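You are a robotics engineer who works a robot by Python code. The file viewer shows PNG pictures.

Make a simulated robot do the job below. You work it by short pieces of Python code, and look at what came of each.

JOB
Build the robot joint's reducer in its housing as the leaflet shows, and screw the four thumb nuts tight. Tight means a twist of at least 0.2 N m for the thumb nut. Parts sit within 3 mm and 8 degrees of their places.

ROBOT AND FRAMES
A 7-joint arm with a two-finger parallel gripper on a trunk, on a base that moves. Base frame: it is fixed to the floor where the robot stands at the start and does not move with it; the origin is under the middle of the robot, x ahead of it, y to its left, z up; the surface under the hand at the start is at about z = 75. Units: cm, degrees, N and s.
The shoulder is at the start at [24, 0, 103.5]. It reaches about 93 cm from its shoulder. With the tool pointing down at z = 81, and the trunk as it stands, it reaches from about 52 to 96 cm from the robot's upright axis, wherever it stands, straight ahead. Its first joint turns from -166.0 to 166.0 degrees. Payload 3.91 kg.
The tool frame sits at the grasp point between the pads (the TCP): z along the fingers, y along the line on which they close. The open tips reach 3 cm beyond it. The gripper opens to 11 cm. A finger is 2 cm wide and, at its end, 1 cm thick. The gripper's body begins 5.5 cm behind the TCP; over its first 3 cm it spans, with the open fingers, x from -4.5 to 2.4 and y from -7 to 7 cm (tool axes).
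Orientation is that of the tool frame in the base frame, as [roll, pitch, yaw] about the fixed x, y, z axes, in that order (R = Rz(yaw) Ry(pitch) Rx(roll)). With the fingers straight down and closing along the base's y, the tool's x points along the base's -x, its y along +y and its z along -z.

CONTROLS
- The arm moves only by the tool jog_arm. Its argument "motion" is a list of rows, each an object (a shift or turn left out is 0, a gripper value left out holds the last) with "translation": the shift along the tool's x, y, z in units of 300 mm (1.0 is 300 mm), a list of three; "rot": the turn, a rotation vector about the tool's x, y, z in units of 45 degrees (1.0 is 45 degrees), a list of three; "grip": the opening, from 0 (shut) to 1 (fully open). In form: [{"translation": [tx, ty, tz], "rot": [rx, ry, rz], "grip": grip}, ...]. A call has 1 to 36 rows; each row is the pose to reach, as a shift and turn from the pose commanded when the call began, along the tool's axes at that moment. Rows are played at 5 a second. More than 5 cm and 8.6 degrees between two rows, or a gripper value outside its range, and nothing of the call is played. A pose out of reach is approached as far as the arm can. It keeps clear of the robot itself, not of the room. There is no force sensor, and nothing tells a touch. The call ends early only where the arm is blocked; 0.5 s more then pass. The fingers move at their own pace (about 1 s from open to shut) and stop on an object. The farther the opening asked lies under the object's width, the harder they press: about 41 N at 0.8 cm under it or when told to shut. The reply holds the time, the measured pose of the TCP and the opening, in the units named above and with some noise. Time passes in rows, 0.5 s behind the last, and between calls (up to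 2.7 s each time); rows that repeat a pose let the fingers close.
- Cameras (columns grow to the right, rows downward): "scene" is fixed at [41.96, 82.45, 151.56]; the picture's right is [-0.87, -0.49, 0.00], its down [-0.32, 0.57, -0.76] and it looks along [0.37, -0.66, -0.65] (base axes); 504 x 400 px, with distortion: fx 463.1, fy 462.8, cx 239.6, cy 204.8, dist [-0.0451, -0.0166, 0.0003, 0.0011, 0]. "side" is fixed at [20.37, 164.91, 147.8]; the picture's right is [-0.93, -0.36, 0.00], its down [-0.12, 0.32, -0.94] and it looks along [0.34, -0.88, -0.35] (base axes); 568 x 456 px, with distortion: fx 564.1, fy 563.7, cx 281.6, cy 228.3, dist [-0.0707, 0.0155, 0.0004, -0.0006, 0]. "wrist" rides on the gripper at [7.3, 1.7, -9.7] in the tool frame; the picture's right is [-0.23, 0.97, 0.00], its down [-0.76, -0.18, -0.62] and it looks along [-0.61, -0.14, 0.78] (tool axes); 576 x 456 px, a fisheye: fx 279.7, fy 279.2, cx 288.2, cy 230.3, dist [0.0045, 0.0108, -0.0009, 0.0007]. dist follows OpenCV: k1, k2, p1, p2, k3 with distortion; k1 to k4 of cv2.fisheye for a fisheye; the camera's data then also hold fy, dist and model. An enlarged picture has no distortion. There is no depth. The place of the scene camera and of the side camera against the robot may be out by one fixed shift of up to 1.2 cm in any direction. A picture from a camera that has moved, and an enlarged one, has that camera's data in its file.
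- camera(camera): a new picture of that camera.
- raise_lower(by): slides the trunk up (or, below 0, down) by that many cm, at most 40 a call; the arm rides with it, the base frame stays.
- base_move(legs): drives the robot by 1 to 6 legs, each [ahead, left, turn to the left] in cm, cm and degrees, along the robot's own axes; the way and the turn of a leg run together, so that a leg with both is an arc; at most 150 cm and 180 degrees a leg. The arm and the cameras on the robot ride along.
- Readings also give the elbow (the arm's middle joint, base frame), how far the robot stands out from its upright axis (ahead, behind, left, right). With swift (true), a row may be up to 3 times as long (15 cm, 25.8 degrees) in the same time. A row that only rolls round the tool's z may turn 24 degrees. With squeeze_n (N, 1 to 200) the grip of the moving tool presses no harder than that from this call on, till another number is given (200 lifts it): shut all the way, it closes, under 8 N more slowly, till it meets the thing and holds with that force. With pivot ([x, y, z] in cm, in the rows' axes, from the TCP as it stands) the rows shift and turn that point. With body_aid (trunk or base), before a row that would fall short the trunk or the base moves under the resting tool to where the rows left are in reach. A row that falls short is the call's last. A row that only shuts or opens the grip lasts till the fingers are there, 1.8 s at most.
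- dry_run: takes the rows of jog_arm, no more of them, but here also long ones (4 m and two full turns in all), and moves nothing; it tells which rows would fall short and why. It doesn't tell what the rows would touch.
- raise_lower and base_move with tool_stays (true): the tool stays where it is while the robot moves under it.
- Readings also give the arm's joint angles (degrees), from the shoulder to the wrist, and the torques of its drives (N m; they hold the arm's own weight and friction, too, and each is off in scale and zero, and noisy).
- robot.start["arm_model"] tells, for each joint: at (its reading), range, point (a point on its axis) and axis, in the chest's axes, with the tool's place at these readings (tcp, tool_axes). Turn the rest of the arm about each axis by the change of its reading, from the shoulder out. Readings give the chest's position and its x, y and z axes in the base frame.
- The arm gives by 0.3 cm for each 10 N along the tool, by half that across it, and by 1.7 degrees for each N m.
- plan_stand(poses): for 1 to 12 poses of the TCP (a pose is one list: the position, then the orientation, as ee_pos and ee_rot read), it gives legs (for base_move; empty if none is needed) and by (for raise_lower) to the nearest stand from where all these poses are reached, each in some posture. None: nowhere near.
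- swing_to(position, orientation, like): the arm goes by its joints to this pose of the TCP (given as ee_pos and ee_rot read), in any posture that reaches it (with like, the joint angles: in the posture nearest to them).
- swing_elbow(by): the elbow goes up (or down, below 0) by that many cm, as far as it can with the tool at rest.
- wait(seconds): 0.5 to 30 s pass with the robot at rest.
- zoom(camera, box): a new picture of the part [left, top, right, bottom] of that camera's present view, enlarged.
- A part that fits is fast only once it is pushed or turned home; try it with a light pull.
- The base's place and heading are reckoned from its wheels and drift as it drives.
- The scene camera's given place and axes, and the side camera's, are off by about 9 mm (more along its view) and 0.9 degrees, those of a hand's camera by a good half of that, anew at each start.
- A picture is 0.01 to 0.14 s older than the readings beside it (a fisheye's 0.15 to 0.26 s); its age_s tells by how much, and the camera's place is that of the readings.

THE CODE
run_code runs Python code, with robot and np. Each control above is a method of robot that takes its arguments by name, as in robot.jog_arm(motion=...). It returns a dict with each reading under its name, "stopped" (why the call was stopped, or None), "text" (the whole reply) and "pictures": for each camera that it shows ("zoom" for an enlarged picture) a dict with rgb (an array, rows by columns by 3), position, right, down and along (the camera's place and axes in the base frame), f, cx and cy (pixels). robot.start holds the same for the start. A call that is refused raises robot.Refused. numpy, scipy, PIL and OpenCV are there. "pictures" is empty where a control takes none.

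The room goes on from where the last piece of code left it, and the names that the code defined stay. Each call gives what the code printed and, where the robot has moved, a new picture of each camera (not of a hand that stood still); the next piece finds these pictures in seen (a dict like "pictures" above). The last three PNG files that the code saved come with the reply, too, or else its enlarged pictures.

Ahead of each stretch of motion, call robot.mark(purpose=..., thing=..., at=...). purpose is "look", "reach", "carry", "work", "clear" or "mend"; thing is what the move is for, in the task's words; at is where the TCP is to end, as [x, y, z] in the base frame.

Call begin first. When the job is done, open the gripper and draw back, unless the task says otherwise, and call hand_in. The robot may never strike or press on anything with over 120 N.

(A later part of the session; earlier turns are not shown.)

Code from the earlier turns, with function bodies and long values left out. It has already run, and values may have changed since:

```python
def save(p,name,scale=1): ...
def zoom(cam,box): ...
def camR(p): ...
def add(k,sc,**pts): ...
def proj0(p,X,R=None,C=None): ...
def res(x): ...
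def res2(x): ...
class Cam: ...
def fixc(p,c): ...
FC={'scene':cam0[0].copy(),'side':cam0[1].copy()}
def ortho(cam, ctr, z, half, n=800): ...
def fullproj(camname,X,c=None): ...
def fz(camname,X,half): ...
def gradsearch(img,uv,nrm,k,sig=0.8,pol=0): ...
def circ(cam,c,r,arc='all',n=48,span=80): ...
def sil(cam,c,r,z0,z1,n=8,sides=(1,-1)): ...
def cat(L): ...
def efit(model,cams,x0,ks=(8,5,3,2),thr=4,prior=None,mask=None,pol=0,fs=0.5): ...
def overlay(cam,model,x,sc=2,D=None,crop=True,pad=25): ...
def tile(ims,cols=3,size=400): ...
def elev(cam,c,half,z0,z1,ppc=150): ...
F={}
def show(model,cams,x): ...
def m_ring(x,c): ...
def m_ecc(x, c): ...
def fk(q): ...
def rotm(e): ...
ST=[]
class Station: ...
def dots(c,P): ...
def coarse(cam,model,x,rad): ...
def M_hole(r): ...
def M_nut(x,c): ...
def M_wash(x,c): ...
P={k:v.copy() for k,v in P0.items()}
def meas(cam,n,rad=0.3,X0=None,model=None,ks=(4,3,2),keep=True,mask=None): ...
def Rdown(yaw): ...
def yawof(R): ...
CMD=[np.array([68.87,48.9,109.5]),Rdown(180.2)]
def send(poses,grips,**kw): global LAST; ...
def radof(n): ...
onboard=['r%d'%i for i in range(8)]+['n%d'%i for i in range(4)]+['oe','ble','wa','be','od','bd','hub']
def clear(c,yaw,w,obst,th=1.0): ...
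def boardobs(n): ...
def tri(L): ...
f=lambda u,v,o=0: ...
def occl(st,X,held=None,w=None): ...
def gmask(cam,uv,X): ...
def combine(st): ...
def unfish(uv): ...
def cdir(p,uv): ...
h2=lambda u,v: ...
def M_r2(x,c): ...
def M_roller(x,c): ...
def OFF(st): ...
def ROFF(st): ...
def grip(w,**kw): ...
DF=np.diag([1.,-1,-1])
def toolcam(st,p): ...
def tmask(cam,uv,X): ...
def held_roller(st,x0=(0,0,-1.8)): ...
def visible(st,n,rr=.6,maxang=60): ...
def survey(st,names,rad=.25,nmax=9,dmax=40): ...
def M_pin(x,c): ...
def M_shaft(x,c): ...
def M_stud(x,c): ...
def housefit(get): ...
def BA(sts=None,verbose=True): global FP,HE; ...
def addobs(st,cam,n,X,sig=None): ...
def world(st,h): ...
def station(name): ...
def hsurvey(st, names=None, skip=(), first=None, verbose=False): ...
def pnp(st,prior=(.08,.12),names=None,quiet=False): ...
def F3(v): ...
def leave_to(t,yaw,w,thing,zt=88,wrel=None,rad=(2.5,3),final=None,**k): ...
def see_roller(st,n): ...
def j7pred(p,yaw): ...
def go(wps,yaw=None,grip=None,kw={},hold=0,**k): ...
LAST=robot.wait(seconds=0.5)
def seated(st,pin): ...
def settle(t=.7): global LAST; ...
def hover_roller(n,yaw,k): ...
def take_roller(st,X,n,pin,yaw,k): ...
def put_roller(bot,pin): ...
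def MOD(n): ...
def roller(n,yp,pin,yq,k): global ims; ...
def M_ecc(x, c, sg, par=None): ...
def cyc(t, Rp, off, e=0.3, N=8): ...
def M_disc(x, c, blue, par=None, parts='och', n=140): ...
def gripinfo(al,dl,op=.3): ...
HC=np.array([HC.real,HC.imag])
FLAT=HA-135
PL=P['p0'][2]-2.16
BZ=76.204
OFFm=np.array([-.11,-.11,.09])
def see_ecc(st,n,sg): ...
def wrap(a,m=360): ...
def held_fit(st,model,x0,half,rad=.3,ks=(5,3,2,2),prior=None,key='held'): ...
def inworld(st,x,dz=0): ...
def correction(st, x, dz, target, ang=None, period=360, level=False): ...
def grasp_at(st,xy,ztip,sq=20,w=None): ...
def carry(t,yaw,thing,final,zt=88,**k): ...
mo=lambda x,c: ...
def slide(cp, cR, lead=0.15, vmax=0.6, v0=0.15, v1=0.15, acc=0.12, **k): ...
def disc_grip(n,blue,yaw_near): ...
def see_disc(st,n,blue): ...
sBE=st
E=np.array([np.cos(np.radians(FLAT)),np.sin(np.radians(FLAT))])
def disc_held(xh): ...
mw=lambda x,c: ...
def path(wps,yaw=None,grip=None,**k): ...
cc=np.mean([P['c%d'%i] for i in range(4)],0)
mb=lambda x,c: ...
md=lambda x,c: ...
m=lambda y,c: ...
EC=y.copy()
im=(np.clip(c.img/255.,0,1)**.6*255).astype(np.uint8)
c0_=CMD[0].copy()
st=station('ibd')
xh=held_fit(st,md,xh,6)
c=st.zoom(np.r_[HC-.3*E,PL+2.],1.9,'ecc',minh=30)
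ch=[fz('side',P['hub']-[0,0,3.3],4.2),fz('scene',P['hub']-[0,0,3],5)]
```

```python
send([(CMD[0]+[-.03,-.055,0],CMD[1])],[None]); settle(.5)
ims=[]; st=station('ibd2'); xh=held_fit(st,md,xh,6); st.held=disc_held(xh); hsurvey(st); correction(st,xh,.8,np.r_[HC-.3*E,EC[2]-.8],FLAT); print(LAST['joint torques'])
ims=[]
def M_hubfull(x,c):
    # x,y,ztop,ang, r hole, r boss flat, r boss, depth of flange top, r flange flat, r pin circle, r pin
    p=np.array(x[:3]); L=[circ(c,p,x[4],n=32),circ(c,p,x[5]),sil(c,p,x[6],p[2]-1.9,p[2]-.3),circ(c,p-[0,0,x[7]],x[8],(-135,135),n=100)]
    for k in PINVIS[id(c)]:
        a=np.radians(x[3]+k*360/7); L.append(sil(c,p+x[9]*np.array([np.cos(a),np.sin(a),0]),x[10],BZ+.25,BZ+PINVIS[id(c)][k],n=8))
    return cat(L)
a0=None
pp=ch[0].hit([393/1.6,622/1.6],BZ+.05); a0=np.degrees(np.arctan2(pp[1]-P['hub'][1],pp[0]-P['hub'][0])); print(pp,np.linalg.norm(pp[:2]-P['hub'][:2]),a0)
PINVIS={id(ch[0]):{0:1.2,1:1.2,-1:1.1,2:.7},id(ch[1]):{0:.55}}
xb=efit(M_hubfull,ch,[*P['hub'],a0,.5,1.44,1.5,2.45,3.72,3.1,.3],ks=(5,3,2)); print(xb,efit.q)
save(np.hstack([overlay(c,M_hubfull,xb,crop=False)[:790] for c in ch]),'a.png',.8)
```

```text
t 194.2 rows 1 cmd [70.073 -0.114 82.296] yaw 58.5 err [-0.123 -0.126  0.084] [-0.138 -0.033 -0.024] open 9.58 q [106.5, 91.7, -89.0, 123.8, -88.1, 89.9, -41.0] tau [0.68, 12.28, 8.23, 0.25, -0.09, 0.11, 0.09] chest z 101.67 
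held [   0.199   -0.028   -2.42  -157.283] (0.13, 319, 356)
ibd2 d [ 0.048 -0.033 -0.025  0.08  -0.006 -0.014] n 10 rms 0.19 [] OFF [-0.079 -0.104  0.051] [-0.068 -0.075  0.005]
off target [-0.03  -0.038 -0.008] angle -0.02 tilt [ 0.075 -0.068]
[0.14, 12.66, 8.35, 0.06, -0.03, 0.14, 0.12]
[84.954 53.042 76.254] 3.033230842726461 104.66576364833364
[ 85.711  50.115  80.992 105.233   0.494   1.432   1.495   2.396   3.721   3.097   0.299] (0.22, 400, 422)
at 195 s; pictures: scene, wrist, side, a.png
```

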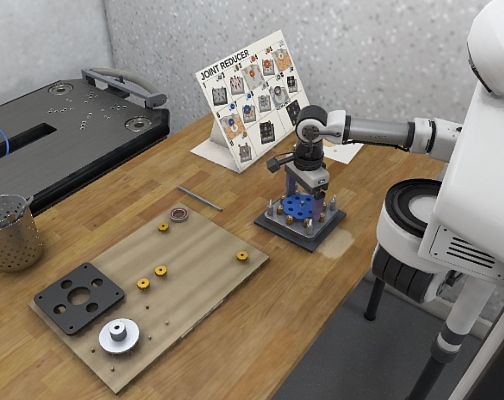

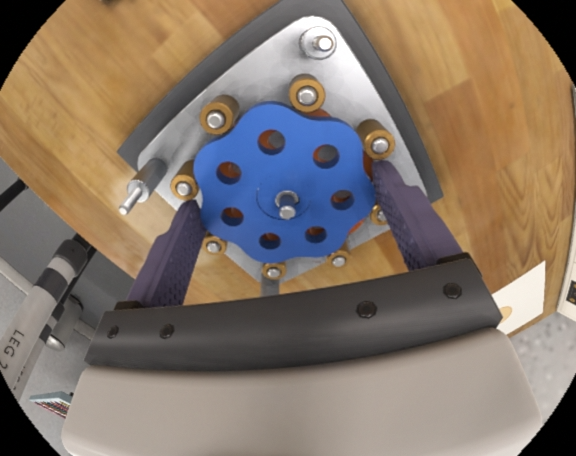

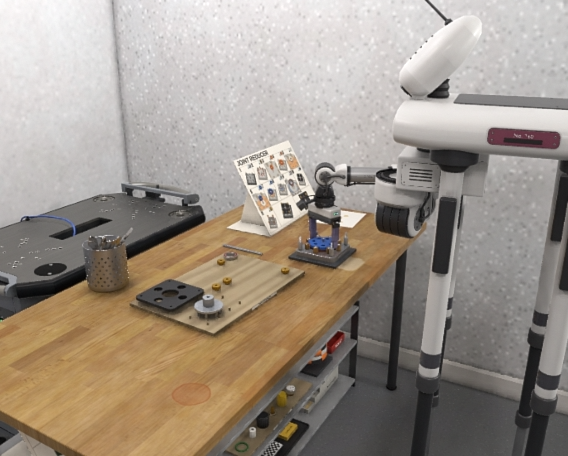

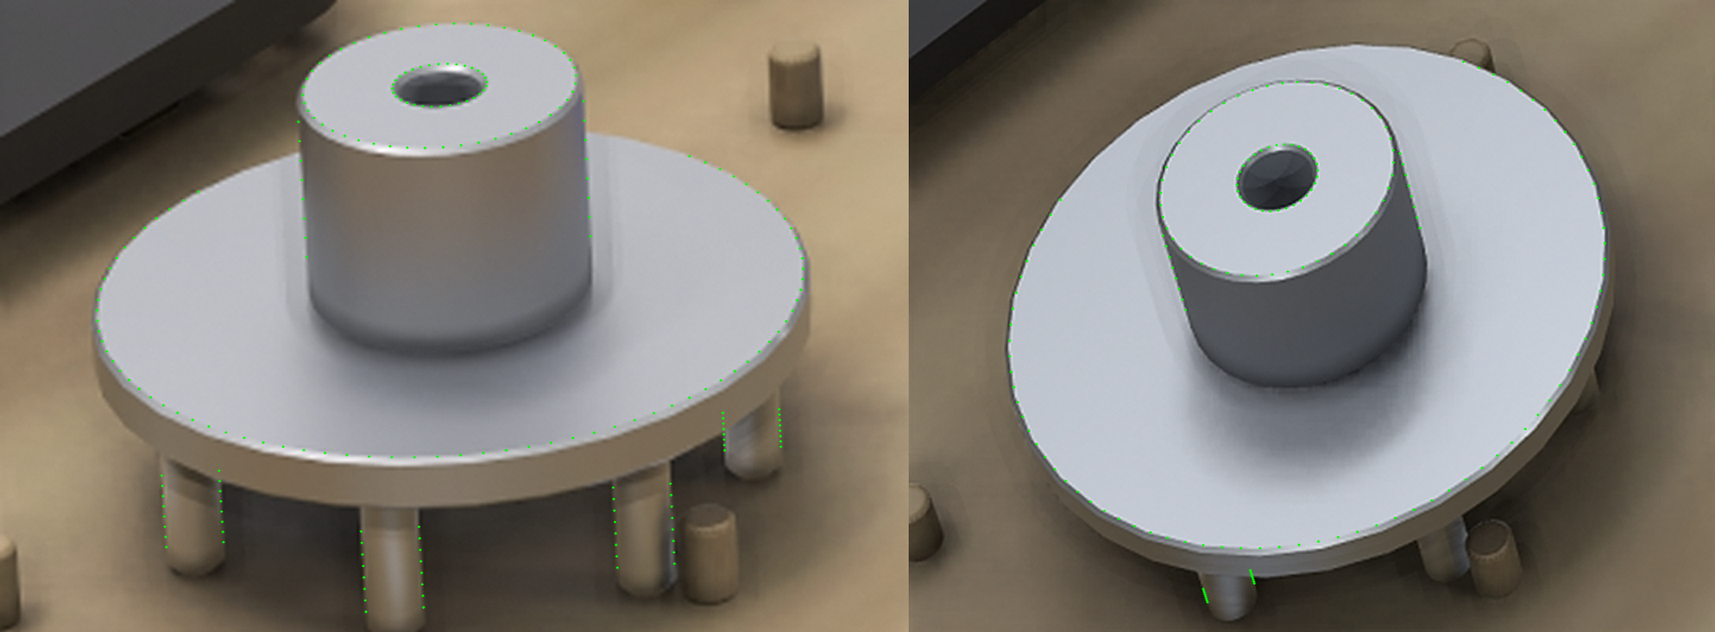

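```python
HUB=xb.copy(); P['hub']=xb[:3].copy(); BD=np.r_[inworld(st,xh)[0],inworld(st,xh)[1]]
def M_hub(x,c):
    p=np.array(x[:3]); return cat([circ(c,p,.494,n=32),circ(c,p,1.432),circ(c,p-[0,0,2.396],3.721,(-120,120),n=100)])
yaw=58.5; t=P['hub']+[0,0,3.7]-OFFm; ims=[]
leave_to(t,yaw,4.2,('blue disc','output hub'),wrel=10.1,final=t-[0,0,2.3],gspan=(.3,.8),v0=.5,zt=88.5); settle(.5)
st=station('hhub'); survey(st,['n0','n1','n2','c0','c1','c2','c3'],nmax=6)
c=st.zoom(P['hub']-[0,0,1.5],4.6,'hubw'); x=coarse(c,M_hub,P['hub'],.3); x=efit(M_hub,[c],x,ks=(4,3,2),mask=gmask); print(x,x-P['hub'],efit.q); save(overlay(c,M_hub,x,crop=False),'a.png',.8)
hs=fz('scene',[*HC,79],9); save(hs.img,'b.png',1.4)
m=lambda x,c:M_disc(x,c,1,parts='oh'); xo=efit(m,[hs],BD,ks=(4,3,2),prior=[1,1,.005,1]); print('blue disc, scene camera',xo-np.r_[HC-.3*E,PL+2,FLAT],efit.q)
```

```text
t 196.3 rows 1 cmd [70.073 -0.114 82.296] yaw 58.5 err [-0.123 -0.126  0.034] [-0.138 -0.033 -0.024] open 10.12 q [106.5, 91.7, -89.0, 123.8, -88.2, 89.8, -41.0] tau [0.32, 12.25, 8.41, 0.1, -0.04, 0.11, 0.17] chest z 101.67 
t 200.7 rows 20 cmd [85.821 50.225 84.602] yaw 58.5 err [-0.131  0.005  0.068] [-0.105 -0.17  -0.2  ] open 4.28 q [25.5, 100.1, -93.0, 104.1, -81.1, 84.7, 19.8] tau [0.7, 15.05, 8.9, -0.62, -0.14, 0.02, 0.17] chest z 101.84 
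hhub d [-0.043 -0.039 -0.053 -0.033 -0.025  0.022] n 4 rms 0.28 [] OFF [-0.074 -0.003  0.032] [-0.078 -0.266 -0.184]
hhub d [-0.042 -0.037 -0.051 -0.034 -0.02   0.017] n 4 rms 0.28 [] OFF [-0.072 -0.001  0.034] [-0.08  -0.261 -0.188]
[85.705 50.133 80.991] [-0.006  0.018 -0.001] (0.16, 113, 146)
blue disc, scene camera [-0.081 -0.01   0.04  -0.014] (0.06, 305, 308)
at 201 s; pictures: scene, wrist, side, a.png, b.png
```

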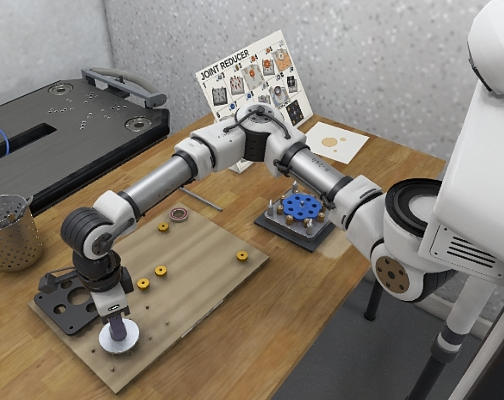

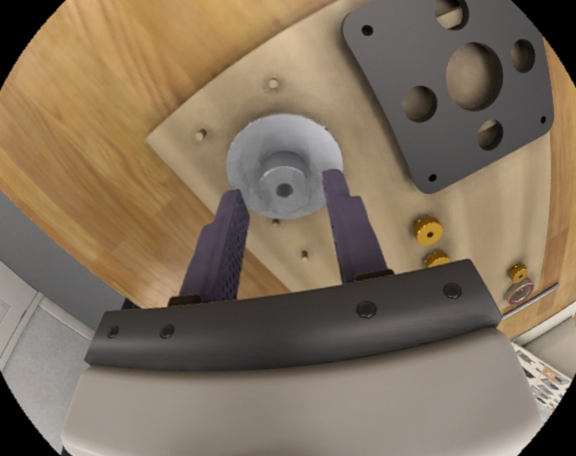

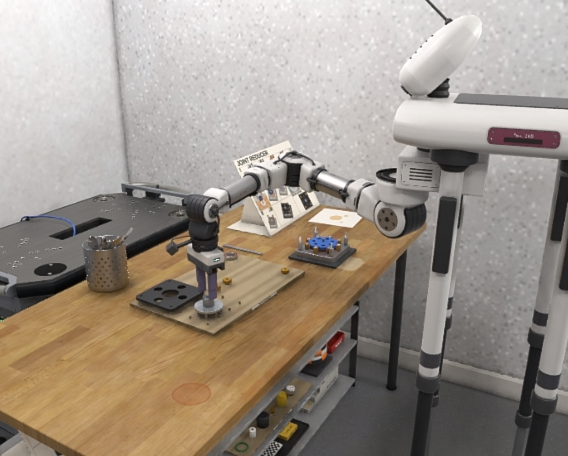

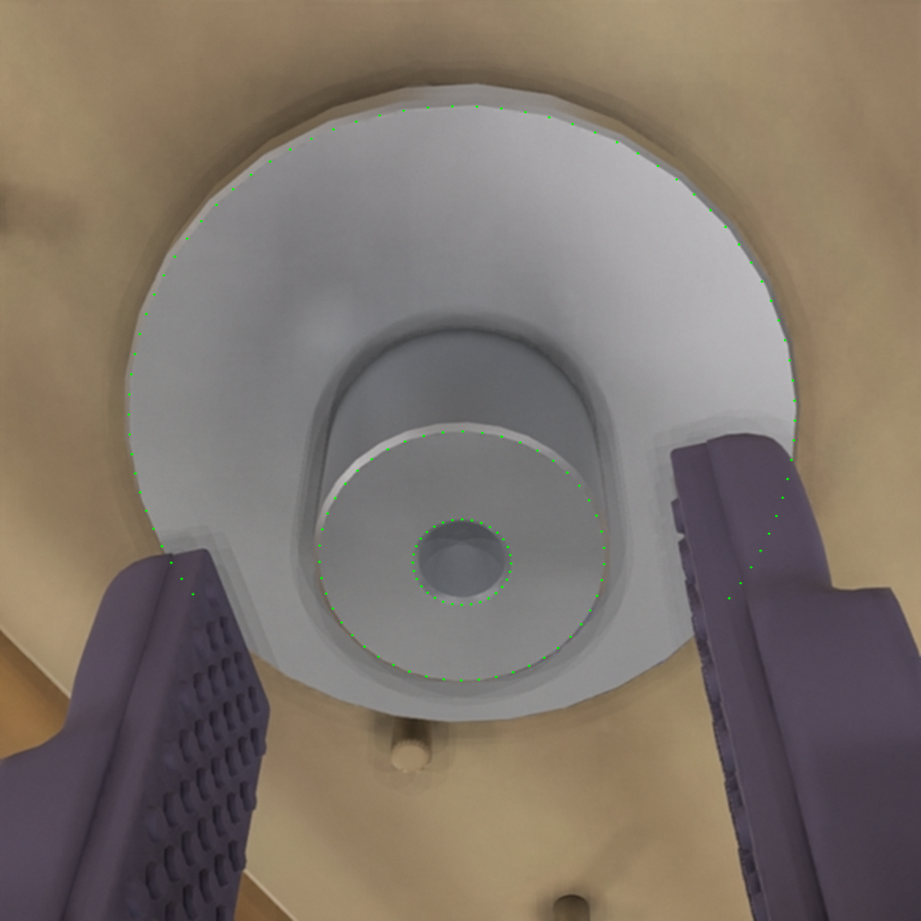

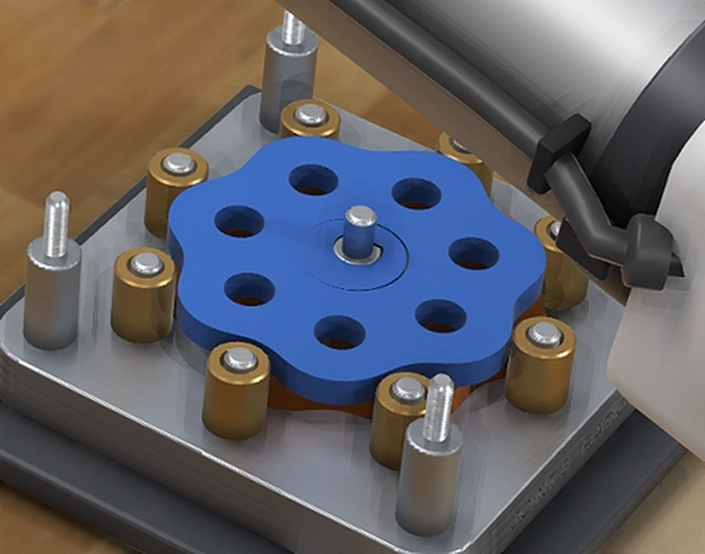

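```python
st.zoom(cc,9,'coverw'); sCV2=st
ims=[]; grasp_at(st,x[:2]-.3*(OFFm[:2]-OFF(st)[:2]),P['hub'][2]-1.7,sq=25); onboard.remove('hub'); settle(.5)
st=station('ghub'); survey(st,['n0','n1','n2','c0','c1','c2','c3'],nmax=6); xh=held_fit(st,M_hub,[0,0,-1.3],4.6); assert 2.7<LAST['opening']<3.05
ch=[fz('side',P['hub']-[0,0,3.3],4.2)]; PINVIS={id(ch[0]):{0:1.2,1:1.2,-1:1.1,2:.7}}
m=lambda y,c:M_hubfull(np.r_[y[:2],HUB[2],y[2],HUB[4:]],c); y=efit(m,ch,[*HUB[:2],HUB[3]],ks=(4,3,2)); print('hub after the grip',y-[*HUB[:2],HUB[3]],efit.q)
ah=wrap(y[2]-yawof(st.tool()[1])); print('pin angle in hand',ah,'tilt at the grip',np.degrees(st.tool()[1][:2,2])); TG=st.tool()[1].copy()
yaw=60+wrap(FLAT-.06-ah-60,360/7); tgt=np.r_[HC+[0,-.02],PL+2.0+.3]; t=tgt-Rdown(yaw)@DF@(xh[:3]-[0,0,4.79])-OFFm; print(yaw,t)
carry(t,yaw,'output hub',t-[0,0,2.15],zt=91)
st=station('ohub'); xh=held_fit(st,M_hub,xh,4.6); st.held=[([-3.3,-2,3.6],[3.3,2,4.3]),([-2,-3.3,3.6],[2,3.3,4.3]),([-2.7,-2.7,3.6],[2.7,2.7,4.3]),([-1.5,-1.5,1.3],[1.5,1.5,4])]; HH=st.held; hsurvey(st,skip=['sh'])
cp,cR=correction(st,np.r_[xh,ah],4.79,tgt,FLAT-.06,360/7)
ch=[fz('side',np.r_[HC,81.2],4.5),fz('scene',np.r_[HC,81.2],6)]; save(np.hstack([ch[0].img[:396],ch[1].img]),'b.png',1.6); save(tile(ims,4,300),'a.png')
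```

```text
down [-0.033 -0.058 -2.344]
t 203.7 rows 7 cmd [85.788 50.167 82.258] yaw 58.5 err [-0.138 -0.157  0.112] [-0.02  -0.223 -0.2  ] open 2.92 q [25.7, 98.5, -95.1, 104.7, -83.2, 82.9, 20.1] tau [0.3, 15.0, 9.01, -0.85, -0.02, 0.2, 0.13] chest z 101.84 
ghub d [-0.036 -0.054  0.026 -0.027  0.001  0.01 ] n 2 rms 0.08 [] OFF [-0.11  -0.162  0.034] [-0.023 -0.201 -0.188]
ghub d [-0.036 -0.055  0.025 -0.027  0.001  0.012] n 2 rms 0.08 [] OFF [-0.11  -0.163  0.033] [-0.024 -0.2   -0.186]
held [ 0.12   0.008 -1.295] (0.32, 103, 146)
hub after the grip [ 0.034 -0.016  0.043] (0.25, 169, 235)
pin angle in hand 46.96193780279623 tilt at the grip [ 0.2   -0.024]
59.959051271888576 [70.168 -0.344 86.266]
t 208.7 rows 20 cmd [70.168 -0.344 86.266] yaw 60.0 err [-0.158 -0.106  0.164] [ 0.173 -0.1   -0.159] open 2.91 q [106.4, 92.7, -84.2, 122.9, -84.4, 93.2, -42.9] tau [0.23, 12.51, 8.72, -0.24, -0.09, 0.04, 0.1] chest z 102.31 
held [ 0.122  0.003 -1.289] (0.26, 109, 146)
ohub d [-0.041  0.026 -0.075  0.003  0.028  0.034] n 10 rms 0.24 [] OFF [-0.123 -0.141 -0.014] [ 0.22  -0.147 -0.118]
off target [ 0.009 -0.008 -0.097] angle -0.12 tilt [0.147 0.22 ]
at 209 s; pictures: scene, wrist, side, b.png, a.png
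```

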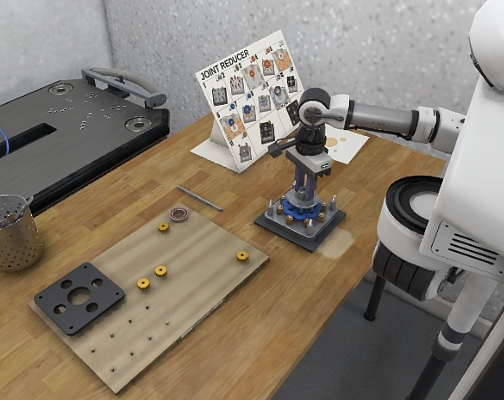

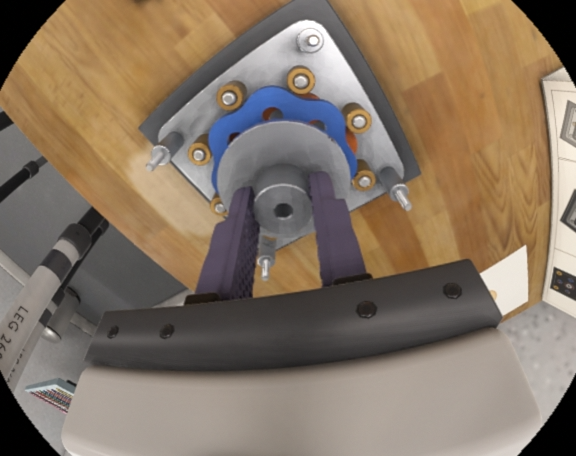

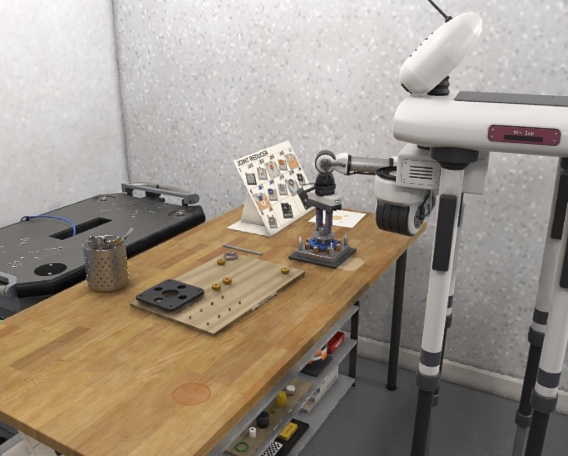

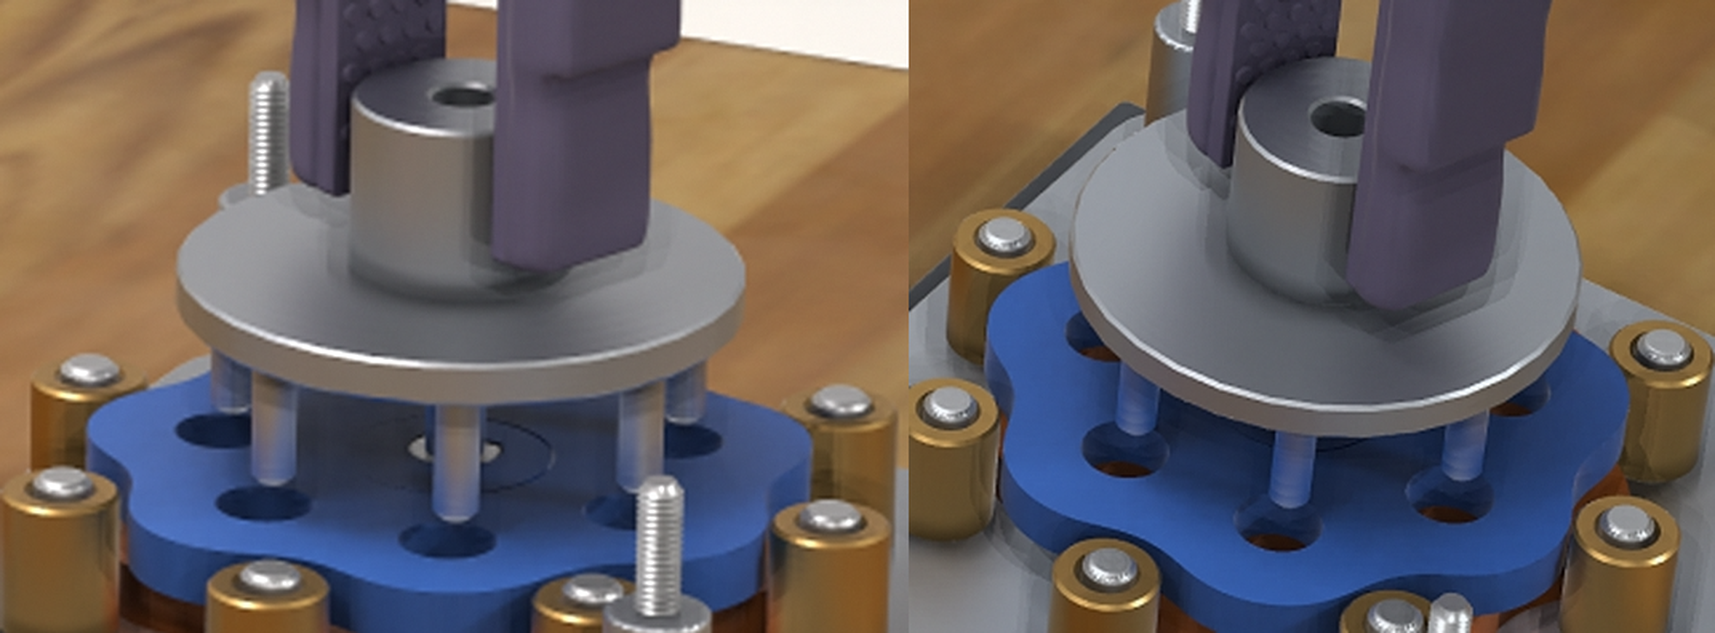

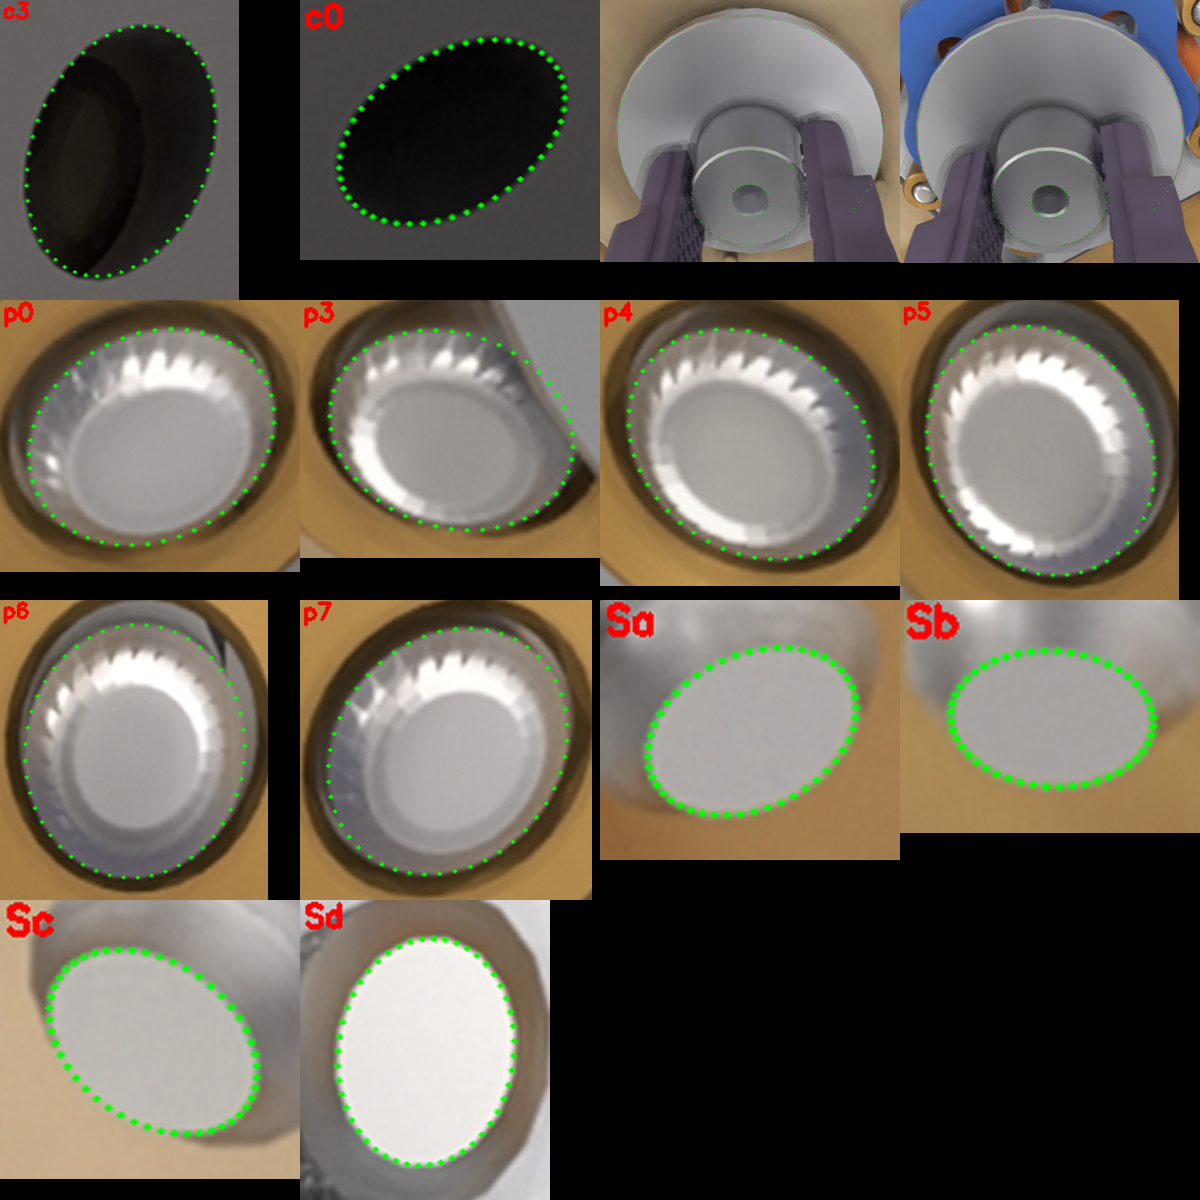

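```python
ZB=EC[2]; ims=[]
cp,cR=correction(st,np.r_[xh,ah],4.79,np.r_[HC+[-.02,-.035],ZB-1.45],FLAT-.06,360/7); dz=CMD[0][2]-cp[2]
po,gr=path([cp+[0,.09,dz-.15],cp+[0,.08,1.1],cp+[0,0,.65],cp],vmax=.3,v0=.12,v1=.12,acc=.06,rad=.1)
send([(p,cR) for p,_ in po],gr); settle(.5)
st=station('ohub2'); xh=held_fit(st,M_hub,xh,4.6); st.held=HH; hsurvey(st,skip=['sh']); correction(st,np.r_[xh,ah],4.79,np.r_[HC,ZB-1.2],FLAT,360/7); print(LAST['joint torques'])
ch=[fz('side',np.r_[HC,81],4.5),fz('scene',np.r_[HC,81],6)]; save(np.hstack([ch[0].img[:396],ch[1].img]),'b.png',1.3)
```

```text
off target [0.029 0.007 1.687] angle -0.12 tilt [0.147 0.22 ]
t 211.1 rows 8 cmd [70.14  -0.351 84.578] yaw 60.1 err [-0.21  -0.209  0.052] [ 0.173 -0.1   -0.277] open 2.91 q [106.5, 91.6, -86.3, 123.1, -86.5, 92.0, -42.9] tau [0.02, 12.65, 8.85, -0.44, -0.12, 0.09, 0.15] chest z 102.31 
held [ 0.242 -0.021 -1.148] (0.46, 86, 146)
ohub2 d [ 0.122  0.056 -0.093  0.017 -0.006  0.039] n 9 rms 0.18 [] OFF [-0.083 -0.13  -0.008] [ 0.225 -0.122 -0.241]
off target [ 0.099  0.067 -0.103] angle -0.18 tilt [0.122 0.224]
[0.57, 12.93, 8.78, -0.14, -0.07, 0.13, 0.15]
at 212 s; pictures: scene, wrist, side, b.png
```

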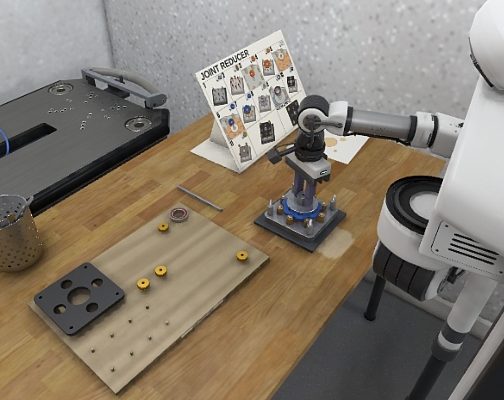

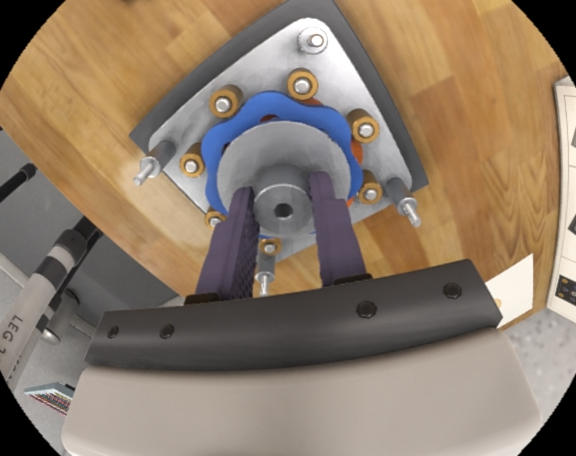

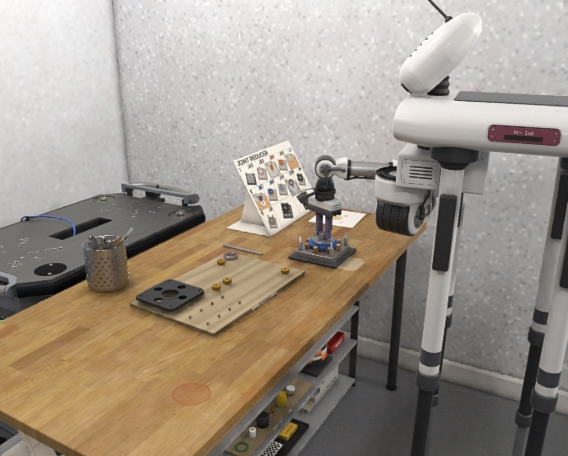

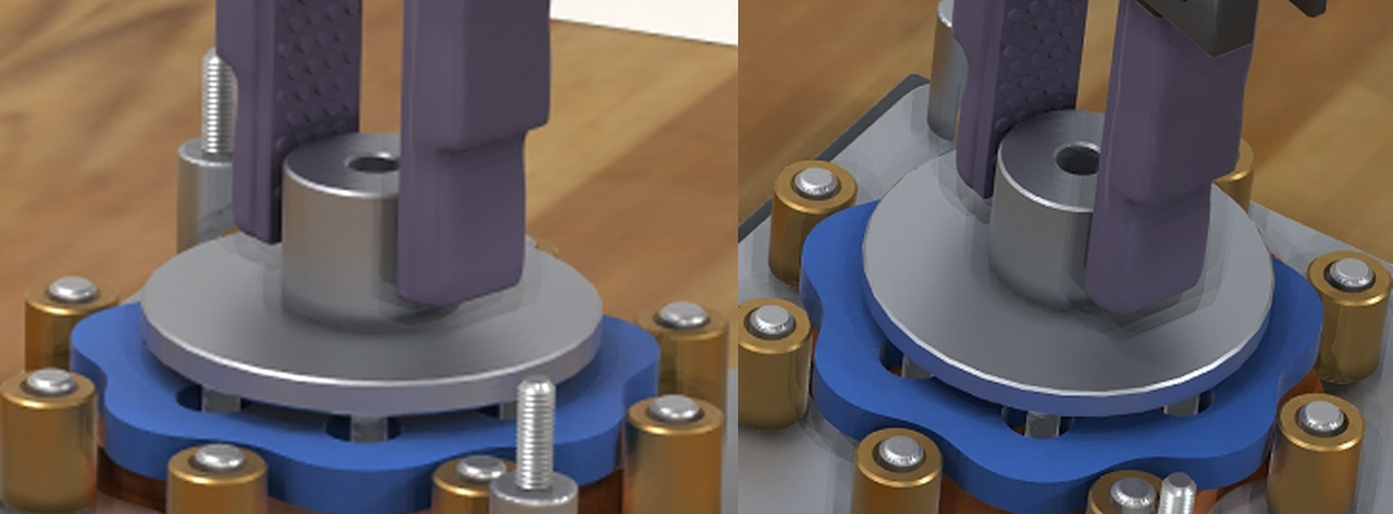

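```python
ims=[]; sA=[s_ for s_ in ST if s_.name=='ohub'][0]
xh=held_fit(st,M_hub,[.122,.003,-1.289],4.6,rad=0,ks=(3,2,2)); correction(st,np.r_[xh,ah],4.79,np.r_[HC,ZB-1.2],FLAT,360/7)
cA=toolcam(sA,sA.z['held']); cB=toolcam(st,st.z['held'])
save(np.hstack([ortho(cA,[0,0],-1.289,2,600),ortho(cB,[0,0],-1.289,2,600)]),'a.png'); save(ims[-1],'b.png')
```

```text
held [ 0.128 -0.001 -1.278] (0.35, 101, 146)
off target [ 0.024 -0.021 -0.233] angle -0.18 tilt [0.122 0.224]
at 212 s; pictures: a.png, b.png
```

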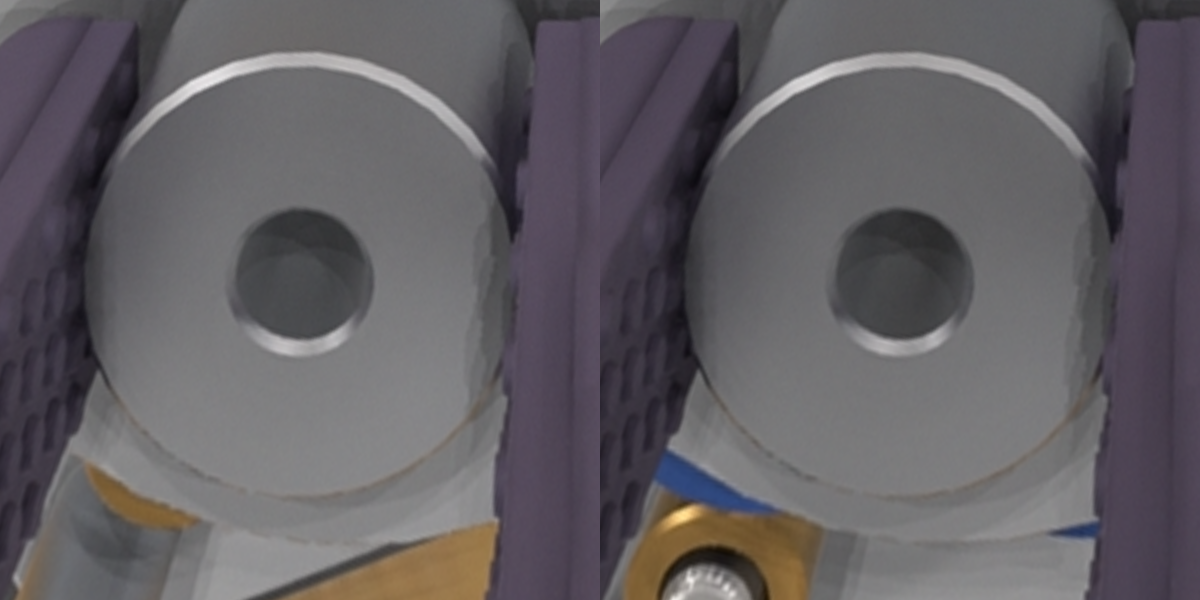

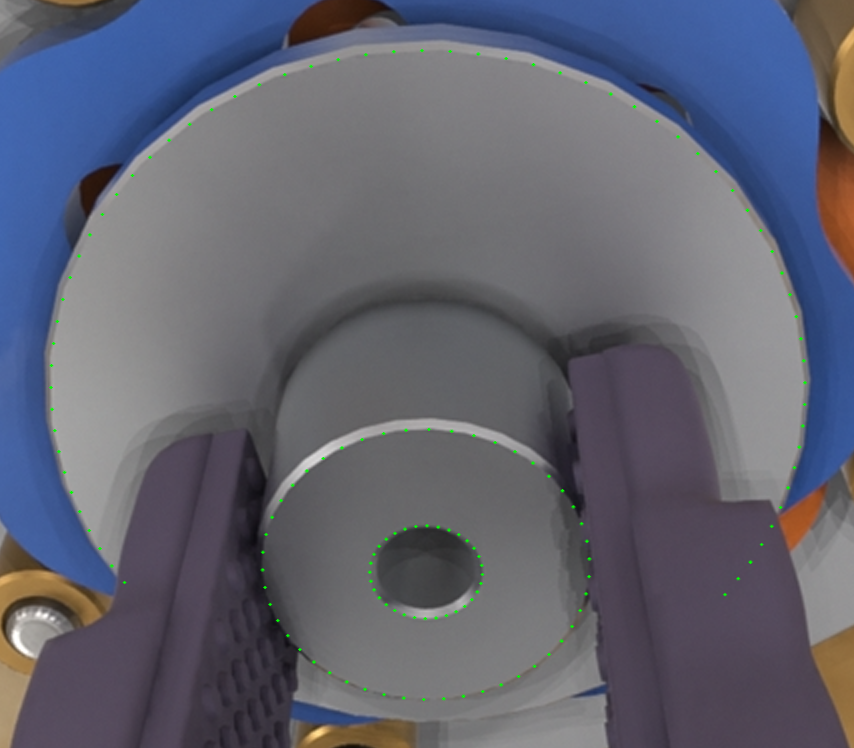

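```python
X,_=inworld(st,np.r_[xh,0]); c=ch[0]
m=lambda y,c:cat([circ(c,[y[0],X[1],y[1]],3.721,(-60,60),n=120),circ(c,[y[0],X[1],y[2]],3.78,(-60,60),n=120),sil(c,[y[0],X[1]],3.78,y[1]-.45,y[1]-.15)])
y=efit(m,[c],[X[0],X[2]-2.396,X[2]-2.96],ks=(4,3,2)); print(y,y[1]-y[2],X[2]-2.396,efit.q); save(overlay(c,m,y),'a.png')
gap=X[2]-2.396-(y[1]-y[2])-ZB; print('gap',gap)
assert .25<gap<.55
c0_=CMD[0].copy(); send([(c0_+[-.005,0,-(gap+.03)*f_],CMD[1]) for f_ in(.25,.55,.82,1)],[None]*4); settle(.5)
st=station('ihub'); xh=held_fit(st,M_hub,xh,4.6,rad=0,ks=(3,2,2)); st.held=HH; hsurvey(st,skip=['sh']); X,_=inworld(st,np.r_[xh,0]); print('hub top',X-np.r_[HC,ZB],LAST['joint torques']); HT=X[2]
ch=[fz('side',np.r_[HC,81],4.5),fz('scene',np.r_[HC,81],6)]; save(np.hstack([ch[0].img[:396],ch[1].img]),'b.png',1.3)
# bearing and cover, from pictures already taken
cb_=sBE.cam(sBE.z['bew']); save(ortho(cb_,P['be'],77.4,3,700),'c.png')
```

```text
[70.063 80.927 80.37 ] 0.5570465324223903 80.89698016604943 (0.27, 84, 96)
gap 0.40381098424114725
t 212.5 rows 4 cmd [70.135 -0.351 84.145] yaw 60.1 err [-0.115 -0.139  0.145] [ 0.173 -0.1   -0.277] open 2.91 q [106.5, 91.4, -86.7, 123.1, -86.9, 91.8, -42.9] tau [0.03, 13.11, 8.87, 0.16, -0.12, 0.05, 0.21] chest z 102.31 
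held [ 0.127 -0.    -1.276] (0.36, 102, 146)
ihub d [0.052 0.013 0.007 0.015 0.005 0.002] n 9 rms 0.19 [] OFF [-0.065 -0.125  0.105] [ 0.201 -0.131 -0.236]
hub top [ 0.026 -0.036  3.038] [0.08, 12.33, 8.46, 0.07, -0.15, 0.02, 0.19]
at 213 s; pictures: scene, wrist, side, a.png, b.png, c.png
```

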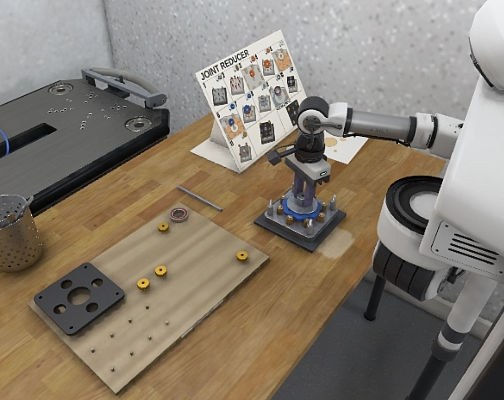

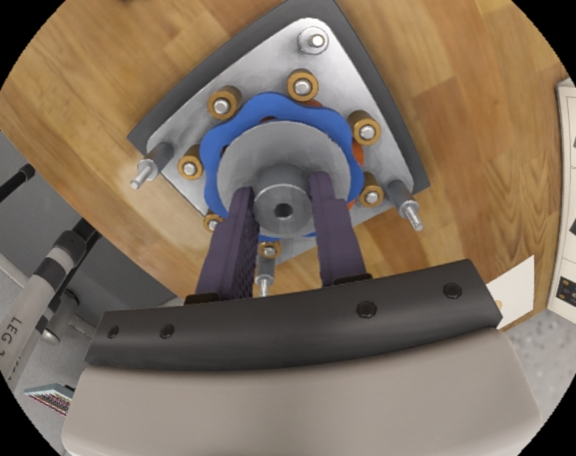

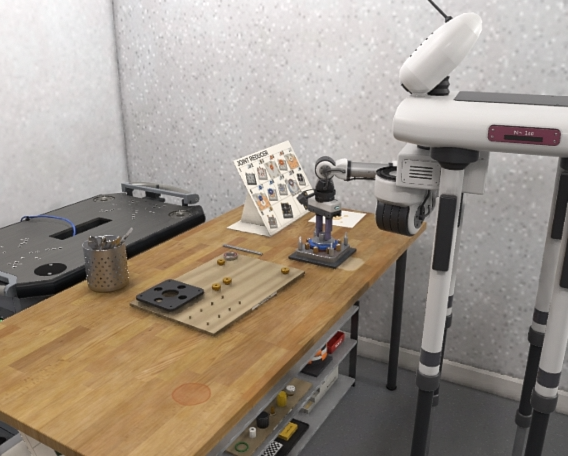

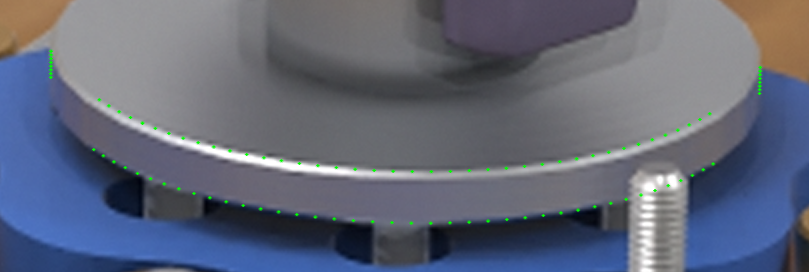

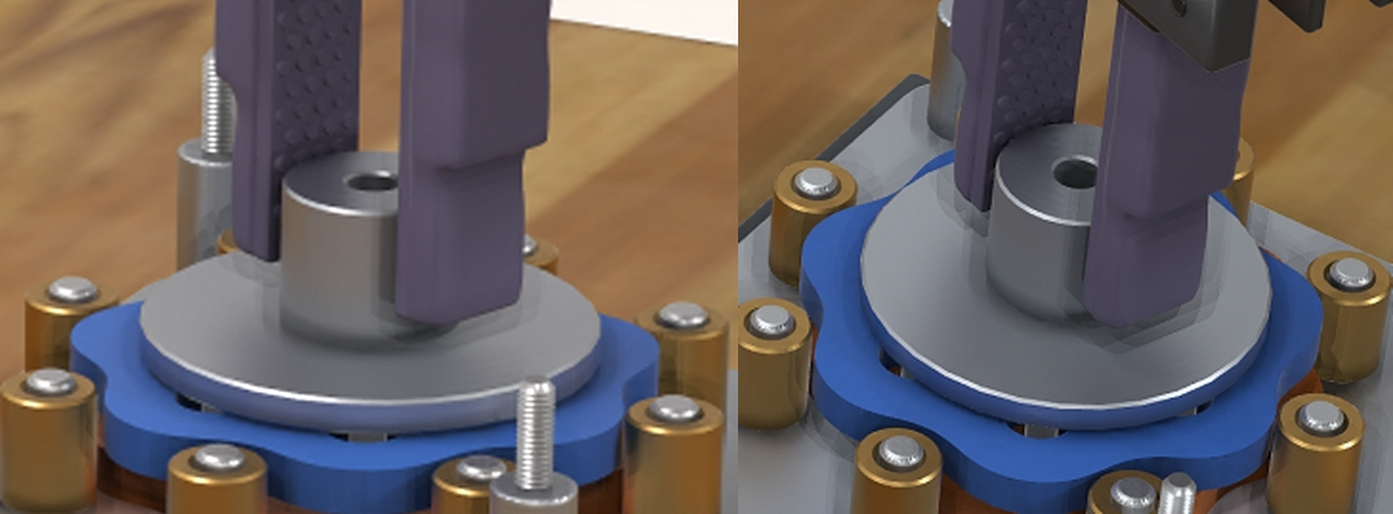

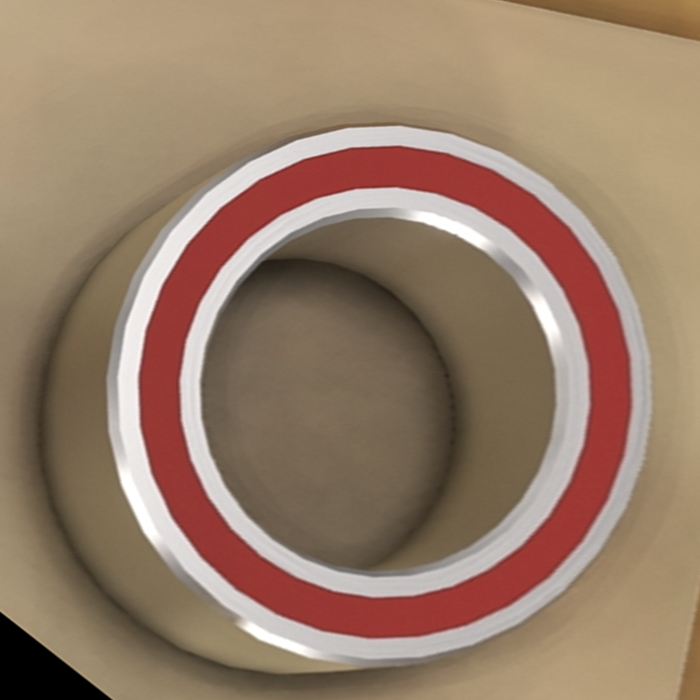

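```python
ims=[]; m=lambda x,c:cat([circ(c,x[:3],x[3],n=64),circ(c,x[:3],x[4],n=64)])
x=efit(m,[cb_,fixc(F['be'][0].p,FC['scene']),fixc(F['be'][1].p,FC['side'])],[P['be'][0]-.35,P['be'][1]-.3,77.4,1.75,2.1],ks=(8,5,3,2)); print(x,efit.q); BR=x.copy(); P['be']=x[:3].copy()
yaw=60; print(clear(P['be'],yaw,5.8,boardobs('be')))
t=P['be']+[0,0,3.7]-OFFm
leave_to(t,yaw,5.8,('output hub','bearing'),wrel=4.0,final=t-[0,0,1.6],gspan=(.3,.8),zt=88.5); settle(.5)
st=station('hbe'); survey(st,['n0','n1','n2','n3','c0','c1'],nmax=6)
c=st.zoom(P['be'],3,'bew'); mbe=lambda x,c:cat([circ(c,x[:3],BR[3],n=64),circ(c,x[:3],BR[4],n=64)])
x=coarse(c,mbe,P['be'],.25); x=efit(mbe,[c],x,ks=(4,3,2),mask=gmask); print(x,x-P['be'],efit.q); save(overlay(c,mbe,x,crop=False),'a.png',.8)
hs=[fz('side',np.r_[HC,80.5],7),fz('scene',[*HC,79.5],9)]; save(np.hstack([hs[0].img[:396],hs[1].img]),'b.png',1.4)
```

```text
[96.711 14.687 77.392  1.75   2.115] (0.26, 361, 384)
3.0848586421385824
t 213.9 rows 1 cmd [70.135 -0.351 84.145] yaw 60.1 err [-0.115 -0.149  0.145] [ 0.173 -0.1   -0.277] open 4.0 q [106.5, 91.4, -86.8, 123.2, -86.9, 91.8, -42.9] tau [0.35, 12.38, 8.21, -0.24, -0.04, 0.11, 0.13] chest z 102.31 
t 217.2 rows 14 cmd [96.821 14.797 81.002] yaw 60.0 err [-0.081 -0.217  0.088] [ 0.173 -0.1   -0.2  ] open 5.81 q [57.2, 92.3, -92.4, 87.2, -87.5, 87.6, -29.8] tau [0.49, 17.12, 8.95, 0.16, -0.09, 0.03, 0.18] chest z 101.62 
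hbe d [-0.076  0.061  0.018  0.013 -0.006  0.05 ] n 2 rms 0.09 [] OFF [-0.095 -0.136  0.022] [ 0.224 -0.075 -0.11 ]
hbe d [-0.075  0.06   0.018  0.013 -0.005  0.049] n 2 rms 0.09 [] OFF [-0.094 -0.136  0.022] [ 0.224 -0.074 -0.111]
[96.697 14.697 77.357] [-0.013  0.01  -0.035] (0.2, 128, 128)
at 218 s; pictures: scene, wrist, side, a.png, b.png
```

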